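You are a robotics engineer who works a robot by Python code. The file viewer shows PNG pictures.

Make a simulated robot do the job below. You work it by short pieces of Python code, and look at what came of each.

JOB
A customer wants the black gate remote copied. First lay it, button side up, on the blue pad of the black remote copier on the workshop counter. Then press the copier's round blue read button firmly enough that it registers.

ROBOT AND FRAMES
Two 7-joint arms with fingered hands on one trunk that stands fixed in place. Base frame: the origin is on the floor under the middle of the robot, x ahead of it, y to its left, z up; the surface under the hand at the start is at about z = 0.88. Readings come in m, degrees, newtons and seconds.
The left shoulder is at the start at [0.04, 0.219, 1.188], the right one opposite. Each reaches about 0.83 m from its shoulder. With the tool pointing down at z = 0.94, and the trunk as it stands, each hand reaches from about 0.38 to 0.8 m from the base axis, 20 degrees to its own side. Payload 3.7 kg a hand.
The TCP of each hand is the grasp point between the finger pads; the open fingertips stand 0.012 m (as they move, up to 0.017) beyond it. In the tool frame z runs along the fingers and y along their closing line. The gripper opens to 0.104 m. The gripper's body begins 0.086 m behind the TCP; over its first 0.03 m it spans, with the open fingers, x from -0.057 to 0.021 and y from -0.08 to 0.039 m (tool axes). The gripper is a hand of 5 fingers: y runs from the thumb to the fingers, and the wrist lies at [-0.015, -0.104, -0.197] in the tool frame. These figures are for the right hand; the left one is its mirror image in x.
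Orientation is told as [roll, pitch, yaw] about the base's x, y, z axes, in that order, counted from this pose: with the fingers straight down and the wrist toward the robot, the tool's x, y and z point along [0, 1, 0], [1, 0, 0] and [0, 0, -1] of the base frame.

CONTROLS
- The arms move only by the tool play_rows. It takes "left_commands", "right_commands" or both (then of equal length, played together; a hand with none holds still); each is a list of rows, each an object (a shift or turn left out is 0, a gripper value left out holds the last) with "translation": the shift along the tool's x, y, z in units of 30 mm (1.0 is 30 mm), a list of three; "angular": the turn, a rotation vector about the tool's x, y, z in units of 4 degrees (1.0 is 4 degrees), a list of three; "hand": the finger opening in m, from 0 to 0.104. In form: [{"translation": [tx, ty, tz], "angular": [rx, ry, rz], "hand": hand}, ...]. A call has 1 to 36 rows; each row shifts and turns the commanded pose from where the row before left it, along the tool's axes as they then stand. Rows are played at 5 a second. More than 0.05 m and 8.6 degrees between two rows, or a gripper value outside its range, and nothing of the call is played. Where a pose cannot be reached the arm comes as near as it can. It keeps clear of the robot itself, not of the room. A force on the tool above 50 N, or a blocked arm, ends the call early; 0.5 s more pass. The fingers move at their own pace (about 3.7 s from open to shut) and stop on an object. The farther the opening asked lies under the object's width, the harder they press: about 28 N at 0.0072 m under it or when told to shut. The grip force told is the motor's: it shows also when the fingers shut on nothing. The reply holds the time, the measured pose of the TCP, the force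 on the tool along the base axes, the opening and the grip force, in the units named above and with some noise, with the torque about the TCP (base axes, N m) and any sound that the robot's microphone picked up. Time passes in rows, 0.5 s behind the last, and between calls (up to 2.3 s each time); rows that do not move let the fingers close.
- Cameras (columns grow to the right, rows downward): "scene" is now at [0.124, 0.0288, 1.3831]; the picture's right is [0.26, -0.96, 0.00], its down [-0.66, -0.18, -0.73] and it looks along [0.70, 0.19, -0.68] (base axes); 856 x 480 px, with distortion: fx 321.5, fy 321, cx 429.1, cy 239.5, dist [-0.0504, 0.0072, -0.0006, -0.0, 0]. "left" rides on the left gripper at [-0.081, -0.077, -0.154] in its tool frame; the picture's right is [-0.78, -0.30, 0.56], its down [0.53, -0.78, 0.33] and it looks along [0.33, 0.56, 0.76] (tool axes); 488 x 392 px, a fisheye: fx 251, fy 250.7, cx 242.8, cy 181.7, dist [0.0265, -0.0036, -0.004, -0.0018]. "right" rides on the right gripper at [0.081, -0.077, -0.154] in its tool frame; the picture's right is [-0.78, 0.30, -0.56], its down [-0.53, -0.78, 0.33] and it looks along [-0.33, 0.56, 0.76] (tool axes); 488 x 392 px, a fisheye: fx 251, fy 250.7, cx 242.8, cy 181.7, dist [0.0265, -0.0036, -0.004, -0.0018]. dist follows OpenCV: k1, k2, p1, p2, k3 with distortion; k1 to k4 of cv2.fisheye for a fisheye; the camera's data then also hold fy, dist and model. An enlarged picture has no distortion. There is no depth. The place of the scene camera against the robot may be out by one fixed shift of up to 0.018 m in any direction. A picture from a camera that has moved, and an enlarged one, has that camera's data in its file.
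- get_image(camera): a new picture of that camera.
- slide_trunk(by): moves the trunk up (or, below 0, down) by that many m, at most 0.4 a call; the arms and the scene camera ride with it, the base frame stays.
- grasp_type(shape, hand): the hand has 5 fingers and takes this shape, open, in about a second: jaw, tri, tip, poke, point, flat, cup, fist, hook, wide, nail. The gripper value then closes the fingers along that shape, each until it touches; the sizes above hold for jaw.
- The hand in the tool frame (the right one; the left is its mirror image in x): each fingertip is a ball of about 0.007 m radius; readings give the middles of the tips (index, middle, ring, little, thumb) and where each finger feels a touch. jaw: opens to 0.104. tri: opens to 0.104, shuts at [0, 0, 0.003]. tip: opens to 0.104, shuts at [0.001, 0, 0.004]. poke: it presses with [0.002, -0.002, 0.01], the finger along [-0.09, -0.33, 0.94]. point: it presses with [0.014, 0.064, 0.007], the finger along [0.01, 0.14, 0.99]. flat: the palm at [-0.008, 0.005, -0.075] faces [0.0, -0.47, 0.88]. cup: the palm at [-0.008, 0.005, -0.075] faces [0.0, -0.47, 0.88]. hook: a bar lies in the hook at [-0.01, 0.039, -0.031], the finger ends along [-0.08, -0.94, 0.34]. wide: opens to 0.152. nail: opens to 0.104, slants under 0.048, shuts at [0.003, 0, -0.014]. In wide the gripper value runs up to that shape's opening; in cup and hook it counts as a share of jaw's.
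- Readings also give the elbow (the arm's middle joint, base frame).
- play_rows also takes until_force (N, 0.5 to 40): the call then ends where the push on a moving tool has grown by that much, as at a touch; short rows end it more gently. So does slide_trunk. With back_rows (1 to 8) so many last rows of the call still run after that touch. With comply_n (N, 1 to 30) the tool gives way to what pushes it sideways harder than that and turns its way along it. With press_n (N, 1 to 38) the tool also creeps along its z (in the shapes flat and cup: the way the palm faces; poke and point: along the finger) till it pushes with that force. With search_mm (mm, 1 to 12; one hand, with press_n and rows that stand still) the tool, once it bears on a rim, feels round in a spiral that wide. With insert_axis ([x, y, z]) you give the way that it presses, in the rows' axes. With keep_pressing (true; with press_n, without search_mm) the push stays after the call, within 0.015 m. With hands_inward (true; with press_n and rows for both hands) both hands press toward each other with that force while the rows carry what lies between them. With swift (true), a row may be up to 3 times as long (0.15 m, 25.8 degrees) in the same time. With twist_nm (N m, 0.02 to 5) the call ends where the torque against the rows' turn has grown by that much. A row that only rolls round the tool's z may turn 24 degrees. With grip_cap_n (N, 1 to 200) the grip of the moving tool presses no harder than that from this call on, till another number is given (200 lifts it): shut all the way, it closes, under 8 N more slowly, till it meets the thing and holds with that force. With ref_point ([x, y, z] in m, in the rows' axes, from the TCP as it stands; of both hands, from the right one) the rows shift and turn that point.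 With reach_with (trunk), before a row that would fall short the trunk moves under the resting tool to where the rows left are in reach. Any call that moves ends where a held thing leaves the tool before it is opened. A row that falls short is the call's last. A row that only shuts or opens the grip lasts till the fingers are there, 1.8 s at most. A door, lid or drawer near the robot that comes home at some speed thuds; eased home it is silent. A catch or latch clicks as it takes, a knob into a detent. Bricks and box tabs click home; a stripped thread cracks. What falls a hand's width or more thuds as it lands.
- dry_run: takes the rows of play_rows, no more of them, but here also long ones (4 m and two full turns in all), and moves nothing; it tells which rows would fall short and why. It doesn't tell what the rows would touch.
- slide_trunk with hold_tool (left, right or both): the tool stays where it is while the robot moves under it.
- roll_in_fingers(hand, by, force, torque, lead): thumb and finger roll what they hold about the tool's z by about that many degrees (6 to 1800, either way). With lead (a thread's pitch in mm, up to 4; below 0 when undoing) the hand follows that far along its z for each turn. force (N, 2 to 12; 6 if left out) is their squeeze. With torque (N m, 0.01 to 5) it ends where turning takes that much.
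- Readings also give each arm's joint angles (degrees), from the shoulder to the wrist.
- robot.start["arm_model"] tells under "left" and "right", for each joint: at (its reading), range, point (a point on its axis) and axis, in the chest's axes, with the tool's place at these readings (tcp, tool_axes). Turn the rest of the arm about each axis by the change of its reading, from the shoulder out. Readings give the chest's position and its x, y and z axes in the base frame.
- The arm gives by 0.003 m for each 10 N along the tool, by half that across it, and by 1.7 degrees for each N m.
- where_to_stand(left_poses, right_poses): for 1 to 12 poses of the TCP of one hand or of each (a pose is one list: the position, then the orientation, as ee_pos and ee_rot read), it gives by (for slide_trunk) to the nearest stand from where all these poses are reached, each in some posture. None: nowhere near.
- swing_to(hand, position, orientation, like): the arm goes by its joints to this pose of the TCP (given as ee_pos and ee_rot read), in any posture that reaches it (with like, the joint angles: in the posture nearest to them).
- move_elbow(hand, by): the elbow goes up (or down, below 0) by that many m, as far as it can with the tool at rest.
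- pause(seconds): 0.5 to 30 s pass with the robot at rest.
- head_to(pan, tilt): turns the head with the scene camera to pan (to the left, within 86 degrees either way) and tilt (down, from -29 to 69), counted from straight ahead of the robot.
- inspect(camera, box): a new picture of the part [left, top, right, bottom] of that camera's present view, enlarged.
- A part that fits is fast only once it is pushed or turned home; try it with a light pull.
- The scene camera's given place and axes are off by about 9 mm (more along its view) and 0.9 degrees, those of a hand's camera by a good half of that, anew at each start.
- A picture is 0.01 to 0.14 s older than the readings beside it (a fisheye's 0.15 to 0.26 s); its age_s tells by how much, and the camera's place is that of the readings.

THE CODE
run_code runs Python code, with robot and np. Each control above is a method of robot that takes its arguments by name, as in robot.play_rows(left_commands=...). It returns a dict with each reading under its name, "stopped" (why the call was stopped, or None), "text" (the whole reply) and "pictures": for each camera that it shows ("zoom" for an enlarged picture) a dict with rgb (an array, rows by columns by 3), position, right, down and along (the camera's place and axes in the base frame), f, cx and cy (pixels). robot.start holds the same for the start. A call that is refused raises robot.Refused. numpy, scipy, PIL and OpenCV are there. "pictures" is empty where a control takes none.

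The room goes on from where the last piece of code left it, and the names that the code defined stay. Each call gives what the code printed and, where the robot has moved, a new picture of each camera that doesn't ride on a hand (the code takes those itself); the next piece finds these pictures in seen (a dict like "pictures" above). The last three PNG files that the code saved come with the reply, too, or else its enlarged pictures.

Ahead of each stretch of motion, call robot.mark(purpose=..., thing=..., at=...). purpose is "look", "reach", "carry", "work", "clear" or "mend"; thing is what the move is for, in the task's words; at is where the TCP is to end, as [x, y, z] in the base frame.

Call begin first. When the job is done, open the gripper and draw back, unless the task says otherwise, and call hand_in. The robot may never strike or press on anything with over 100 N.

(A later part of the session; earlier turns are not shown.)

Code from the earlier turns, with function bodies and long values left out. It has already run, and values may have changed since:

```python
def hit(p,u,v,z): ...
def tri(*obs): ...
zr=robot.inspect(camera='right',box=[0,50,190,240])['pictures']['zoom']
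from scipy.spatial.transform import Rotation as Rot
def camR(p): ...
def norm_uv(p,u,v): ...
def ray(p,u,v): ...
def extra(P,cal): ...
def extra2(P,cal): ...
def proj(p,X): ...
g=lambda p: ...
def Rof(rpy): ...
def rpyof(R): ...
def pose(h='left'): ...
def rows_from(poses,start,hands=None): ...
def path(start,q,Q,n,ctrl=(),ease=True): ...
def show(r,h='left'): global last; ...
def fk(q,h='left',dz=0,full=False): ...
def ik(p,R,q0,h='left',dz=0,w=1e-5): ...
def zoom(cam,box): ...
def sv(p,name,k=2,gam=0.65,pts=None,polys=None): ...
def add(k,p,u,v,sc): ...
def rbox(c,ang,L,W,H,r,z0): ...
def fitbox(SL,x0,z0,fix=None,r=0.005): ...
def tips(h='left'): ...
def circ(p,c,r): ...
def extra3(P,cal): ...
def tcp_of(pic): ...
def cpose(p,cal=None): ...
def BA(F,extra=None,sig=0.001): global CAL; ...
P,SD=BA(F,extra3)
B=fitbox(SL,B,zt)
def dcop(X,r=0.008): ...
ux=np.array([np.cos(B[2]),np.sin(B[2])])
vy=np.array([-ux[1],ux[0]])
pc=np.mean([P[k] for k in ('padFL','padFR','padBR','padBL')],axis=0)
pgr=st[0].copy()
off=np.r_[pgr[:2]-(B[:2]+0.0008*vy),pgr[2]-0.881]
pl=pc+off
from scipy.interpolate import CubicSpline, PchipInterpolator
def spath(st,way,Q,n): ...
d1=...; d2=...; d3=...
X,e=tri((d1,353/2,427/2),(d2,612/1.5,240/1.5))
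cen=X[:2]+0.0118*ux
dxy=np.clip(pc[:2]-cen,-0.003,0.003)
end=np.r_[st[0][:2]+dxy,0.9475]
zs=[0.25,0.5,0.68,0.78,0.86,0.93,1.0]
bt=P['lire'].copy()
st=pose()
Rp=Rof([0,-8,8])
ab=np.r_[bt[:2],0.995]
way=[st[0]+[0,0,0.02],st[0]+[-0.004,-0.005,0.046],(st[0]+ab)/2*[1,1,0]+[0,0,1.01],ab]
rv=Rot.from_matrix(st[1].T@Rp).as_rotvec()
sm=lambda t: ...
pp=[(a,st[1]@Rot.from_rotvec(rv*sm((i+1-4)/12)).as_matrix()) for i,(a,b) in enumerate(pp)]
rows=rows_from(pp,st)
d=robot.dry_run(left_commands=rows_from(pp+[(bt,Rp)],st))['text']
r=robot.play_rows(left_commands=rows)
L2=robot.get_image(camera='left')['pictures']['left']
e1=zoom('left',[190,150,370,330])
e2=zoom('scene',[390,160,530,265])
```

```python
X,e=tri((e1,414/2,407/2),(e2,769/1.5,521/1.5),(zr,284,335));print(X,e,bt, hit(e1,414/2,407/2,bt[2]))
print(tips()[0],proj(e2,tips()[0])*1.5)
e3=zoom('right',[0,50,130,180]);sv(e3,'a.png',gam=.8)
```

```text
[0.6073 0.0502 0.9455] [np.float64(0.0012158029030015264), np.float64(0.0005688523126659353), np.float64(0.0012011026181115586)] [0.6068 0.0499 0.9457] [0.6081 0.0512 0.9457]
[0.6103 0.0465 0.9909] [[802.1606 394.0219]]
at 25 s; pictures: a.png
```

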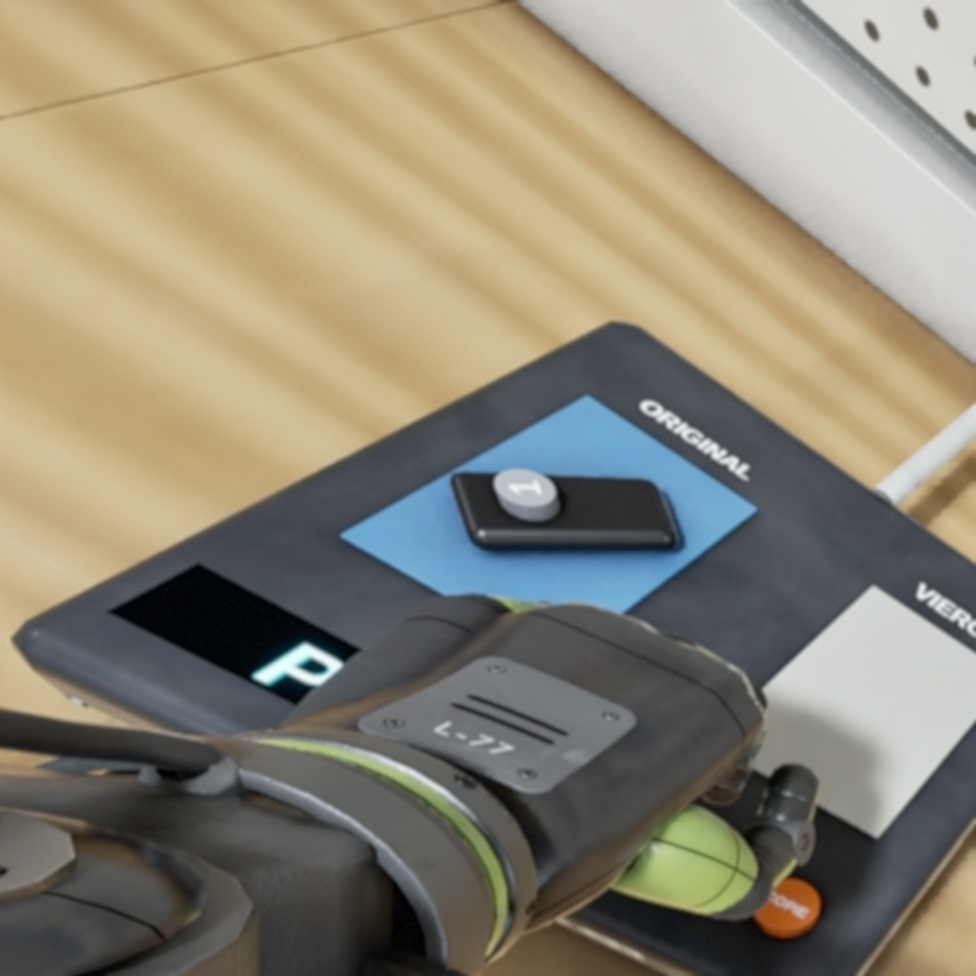

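```python
st=pose();bt=X
tipo=st[1]@np.array([-0.001,0.004,0.004])
touch=bt+[0,0,0.0075]-tipo;print(touch)
robot.mark(purpose='work',thing='round blue read button',at=list(map(float,touch-[0,0,0.004])))
pp=path(st,touch+[0,0,0.004],st[1],8,ctrl=[touch+[0,0,0.022]],ease=False)+[(touch+[0,0,0.004-0.0016*i],st[1]) for i in range(1,12)]
show(robot.play_rows(left_commands=rows_from(pp,st),until_force=9))
f2=zoom('scene',[380,170,530,280]);sv(f2,'c.png',k=1.5,gam=.8)
```

```text
[0.6027 0.0505 0.9564]
stopped: stopped in row 19 (left hand): the force on the tool changed by as much as was asked; the commanded pose now lies on the row's line, as far along as the tool got
t: 29.4
left_ee_pos: [0.6056, 0.053, 0.9511]
left_ee_rot: [-0.2, -8.2, 8.1]
left_wrist_force: [-0.8, -0.5, 2.7]
left_torque: [-0.02, -0.03, 0.0]
left_opening: 0.0002
left_grasp_force: 0.0
left_shape: poke
left_fingertips: [[-0.002, 0.0013, 0.0032], [0.008, -0.0027, -0.0462], [0.0248, -0.0072, -0.0544], [0.0381, -0.0077, -0.0609], [-0.0066, -0.0029, -0.0404]]
left_touch: [[-0.0054, 0.0052, 0.0101], -, -, -, -]
left_joint angles: [81.3, 20.9, -87.9, 88.5, 37.3, -78.7, 80.9]
left_elbow: [0.3399, 0.3133, 1.141]
left joints allow a turn about the tool's z of: [120.0, -90.0]
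chest position: [0.0032, -0.0006, 1.1864]
heard: click
stopped in row 19 (left hand): the force on the tool changed by as much as was asked; the commanded pose now lies on the row's line, as far along as the tool got
at 29 s; pictures: scene, c.png
```

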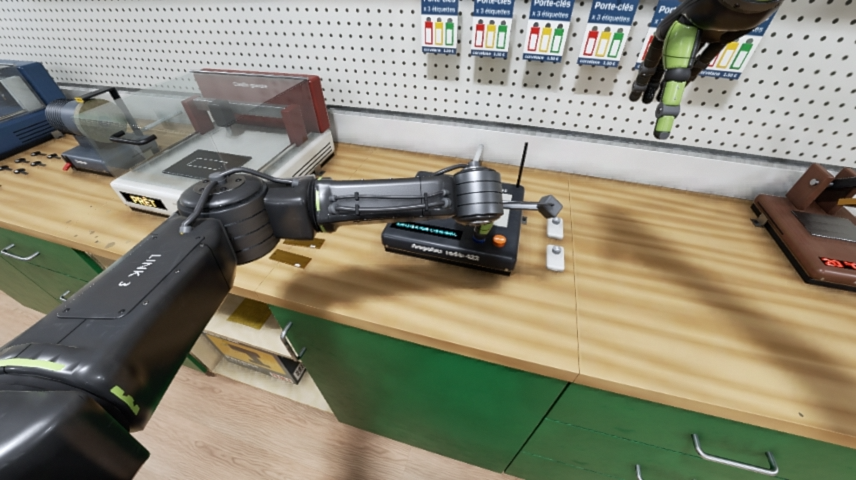

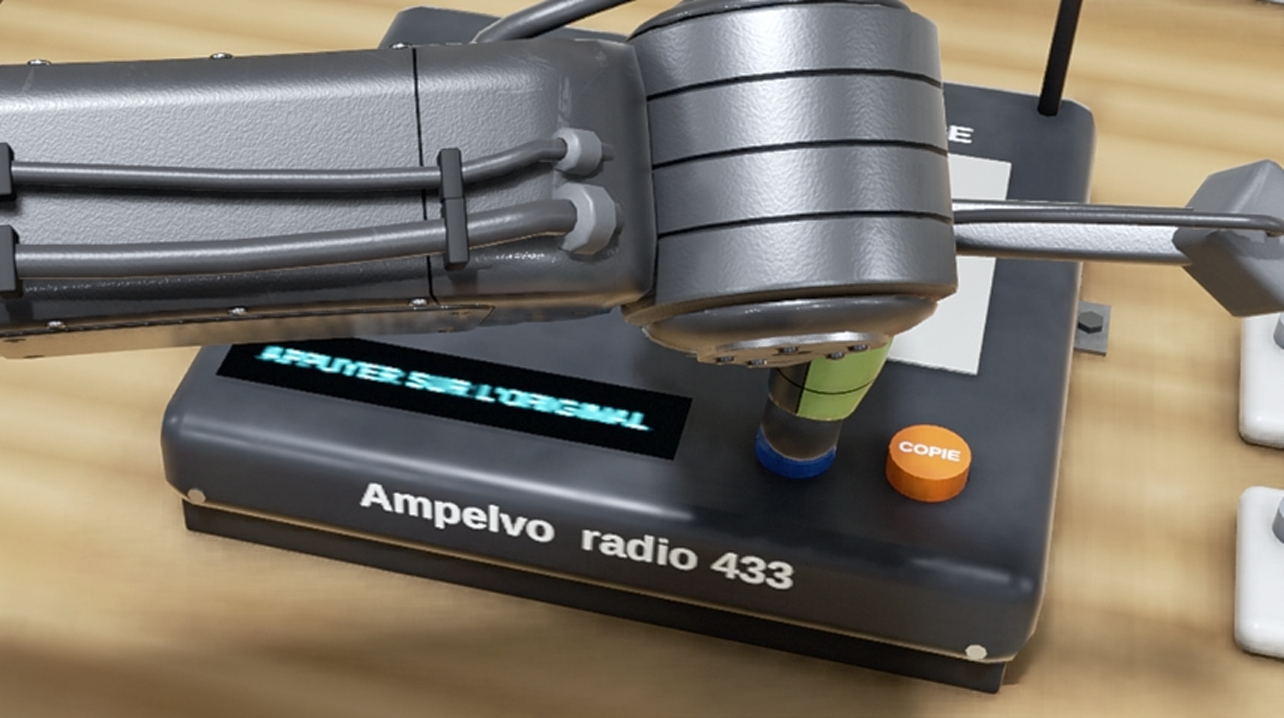

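```python
st=pose();end=np.array([0.52,0.17,1.10])
pp=path(st,end,Rof([0,0,8]),12,ctrl=[st[0]+[0,0,0.07],st[0]+[-0.02,0.03,0.12]])
rows=rows_from(pp,st);d=robot.dry_run(left_commands=rows)['text'];print(d);assert d.startswith('every row')
robot.mark(purpose='clear',thing='round blue read button',at=list(map(float,end)))
r=robot.play_rows(left_commands=rows);print(r['stopped']);assert r['stopped'] is None
show(robot.grasp_type(shape='jaw',hand='left'))
g1=zoom('scene',[340,140,580,290]);g2=zoom('right',[0,50,190,240]);sv(g1,'a.png',k=1.5,gam=.9);sv(g2,'b.png',gam=.9)
```

```text
every row is in reach
left fingertips at the last pose, as now bent (base frame): [[0.523, 0.168, 1.095], [0.517, 0.178, 1.144], [0.511, 0.194, 1.153], [0.508, 0.206, 1.159], [0.519, 0.163, 1.139]]
None
stopped: None
t: 33.8
left_ee_pos: [0.5223, 0.1715, 1.0972]
left_ee_rot: [0.4, 0.4, 8.0]
left_wrist_force: [0.6, 0.0, -0.4]
left_torque: [-0.01, 0.03, -0.02]
left_opening: 0.0929
left_grasp_force: 0.1
left_shape: jaw
left_fingertips: [[-0.0063, 0.0543, 0.0033], [0.0112, 0.0506, 0.0043], [0.0279, 0.0517, 0.0025], [0.0425, 0.0492, -0.0153], [0.0003, -0.0558, 0.0022]]
left_joint angles: [94.7, 42.6, -75.0, 107.4, 63.5, -94.2, 67.9]
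left_elbow: [0.2874, 0.4222, 1.2089]
chest position: [0.0035, 0.0003, 1.1864]
at 34 s; pictures: scene, a.png, b.png
```

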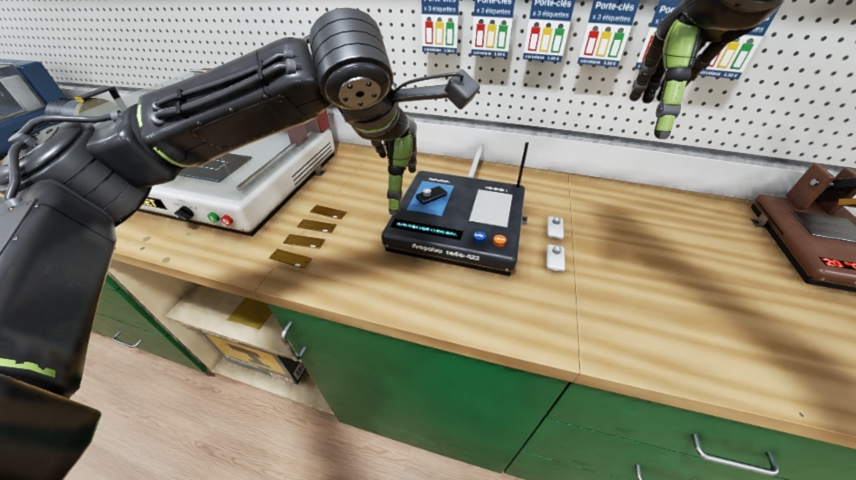

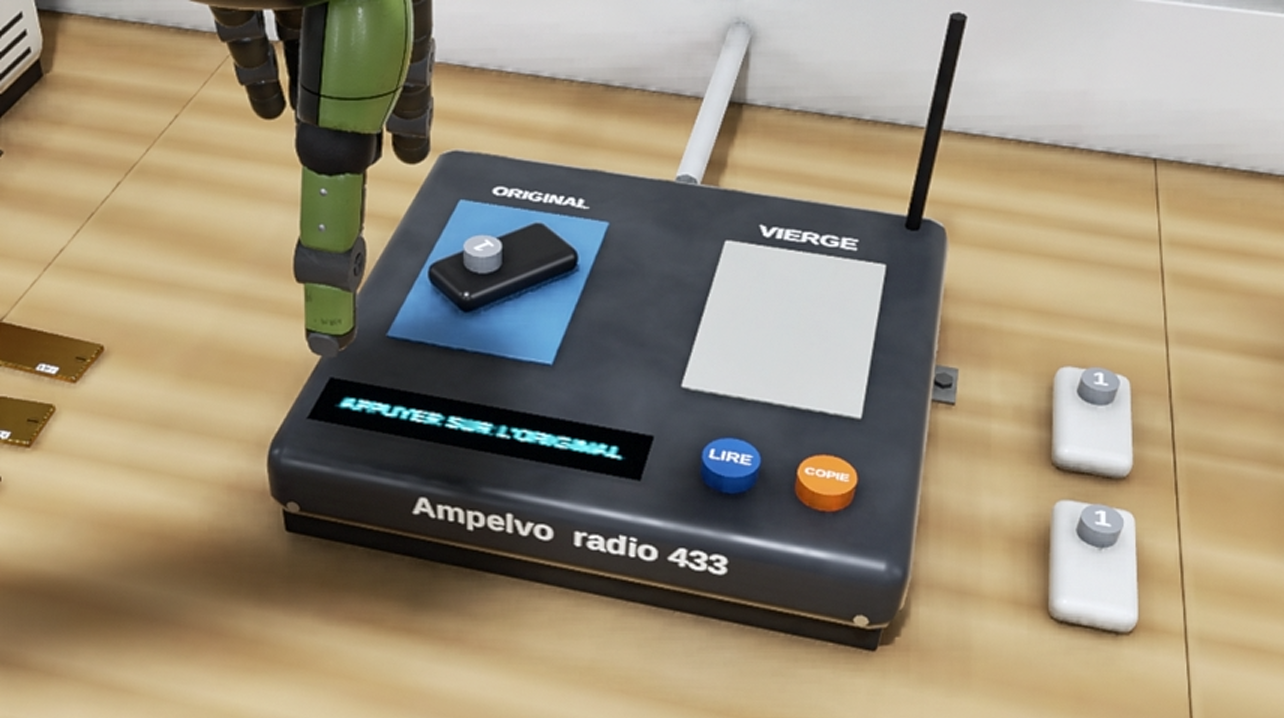

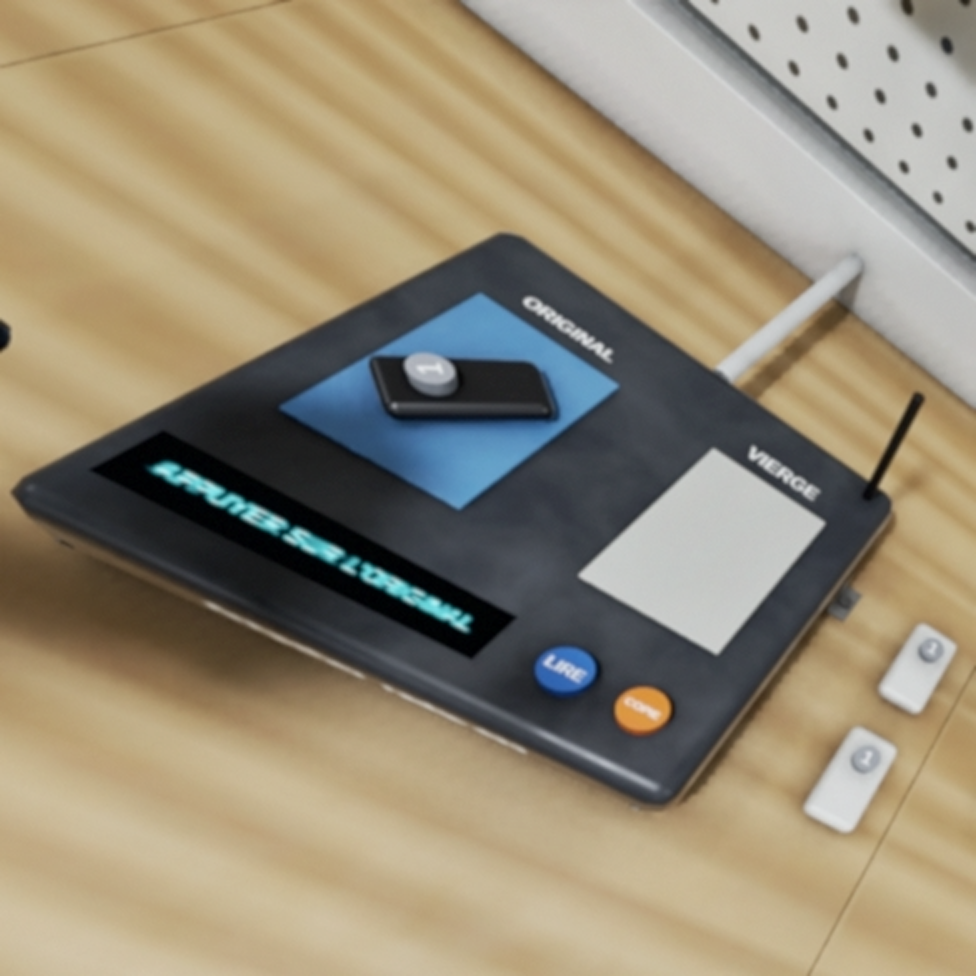

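Request:
hand_in()

```text
Handed in.
```

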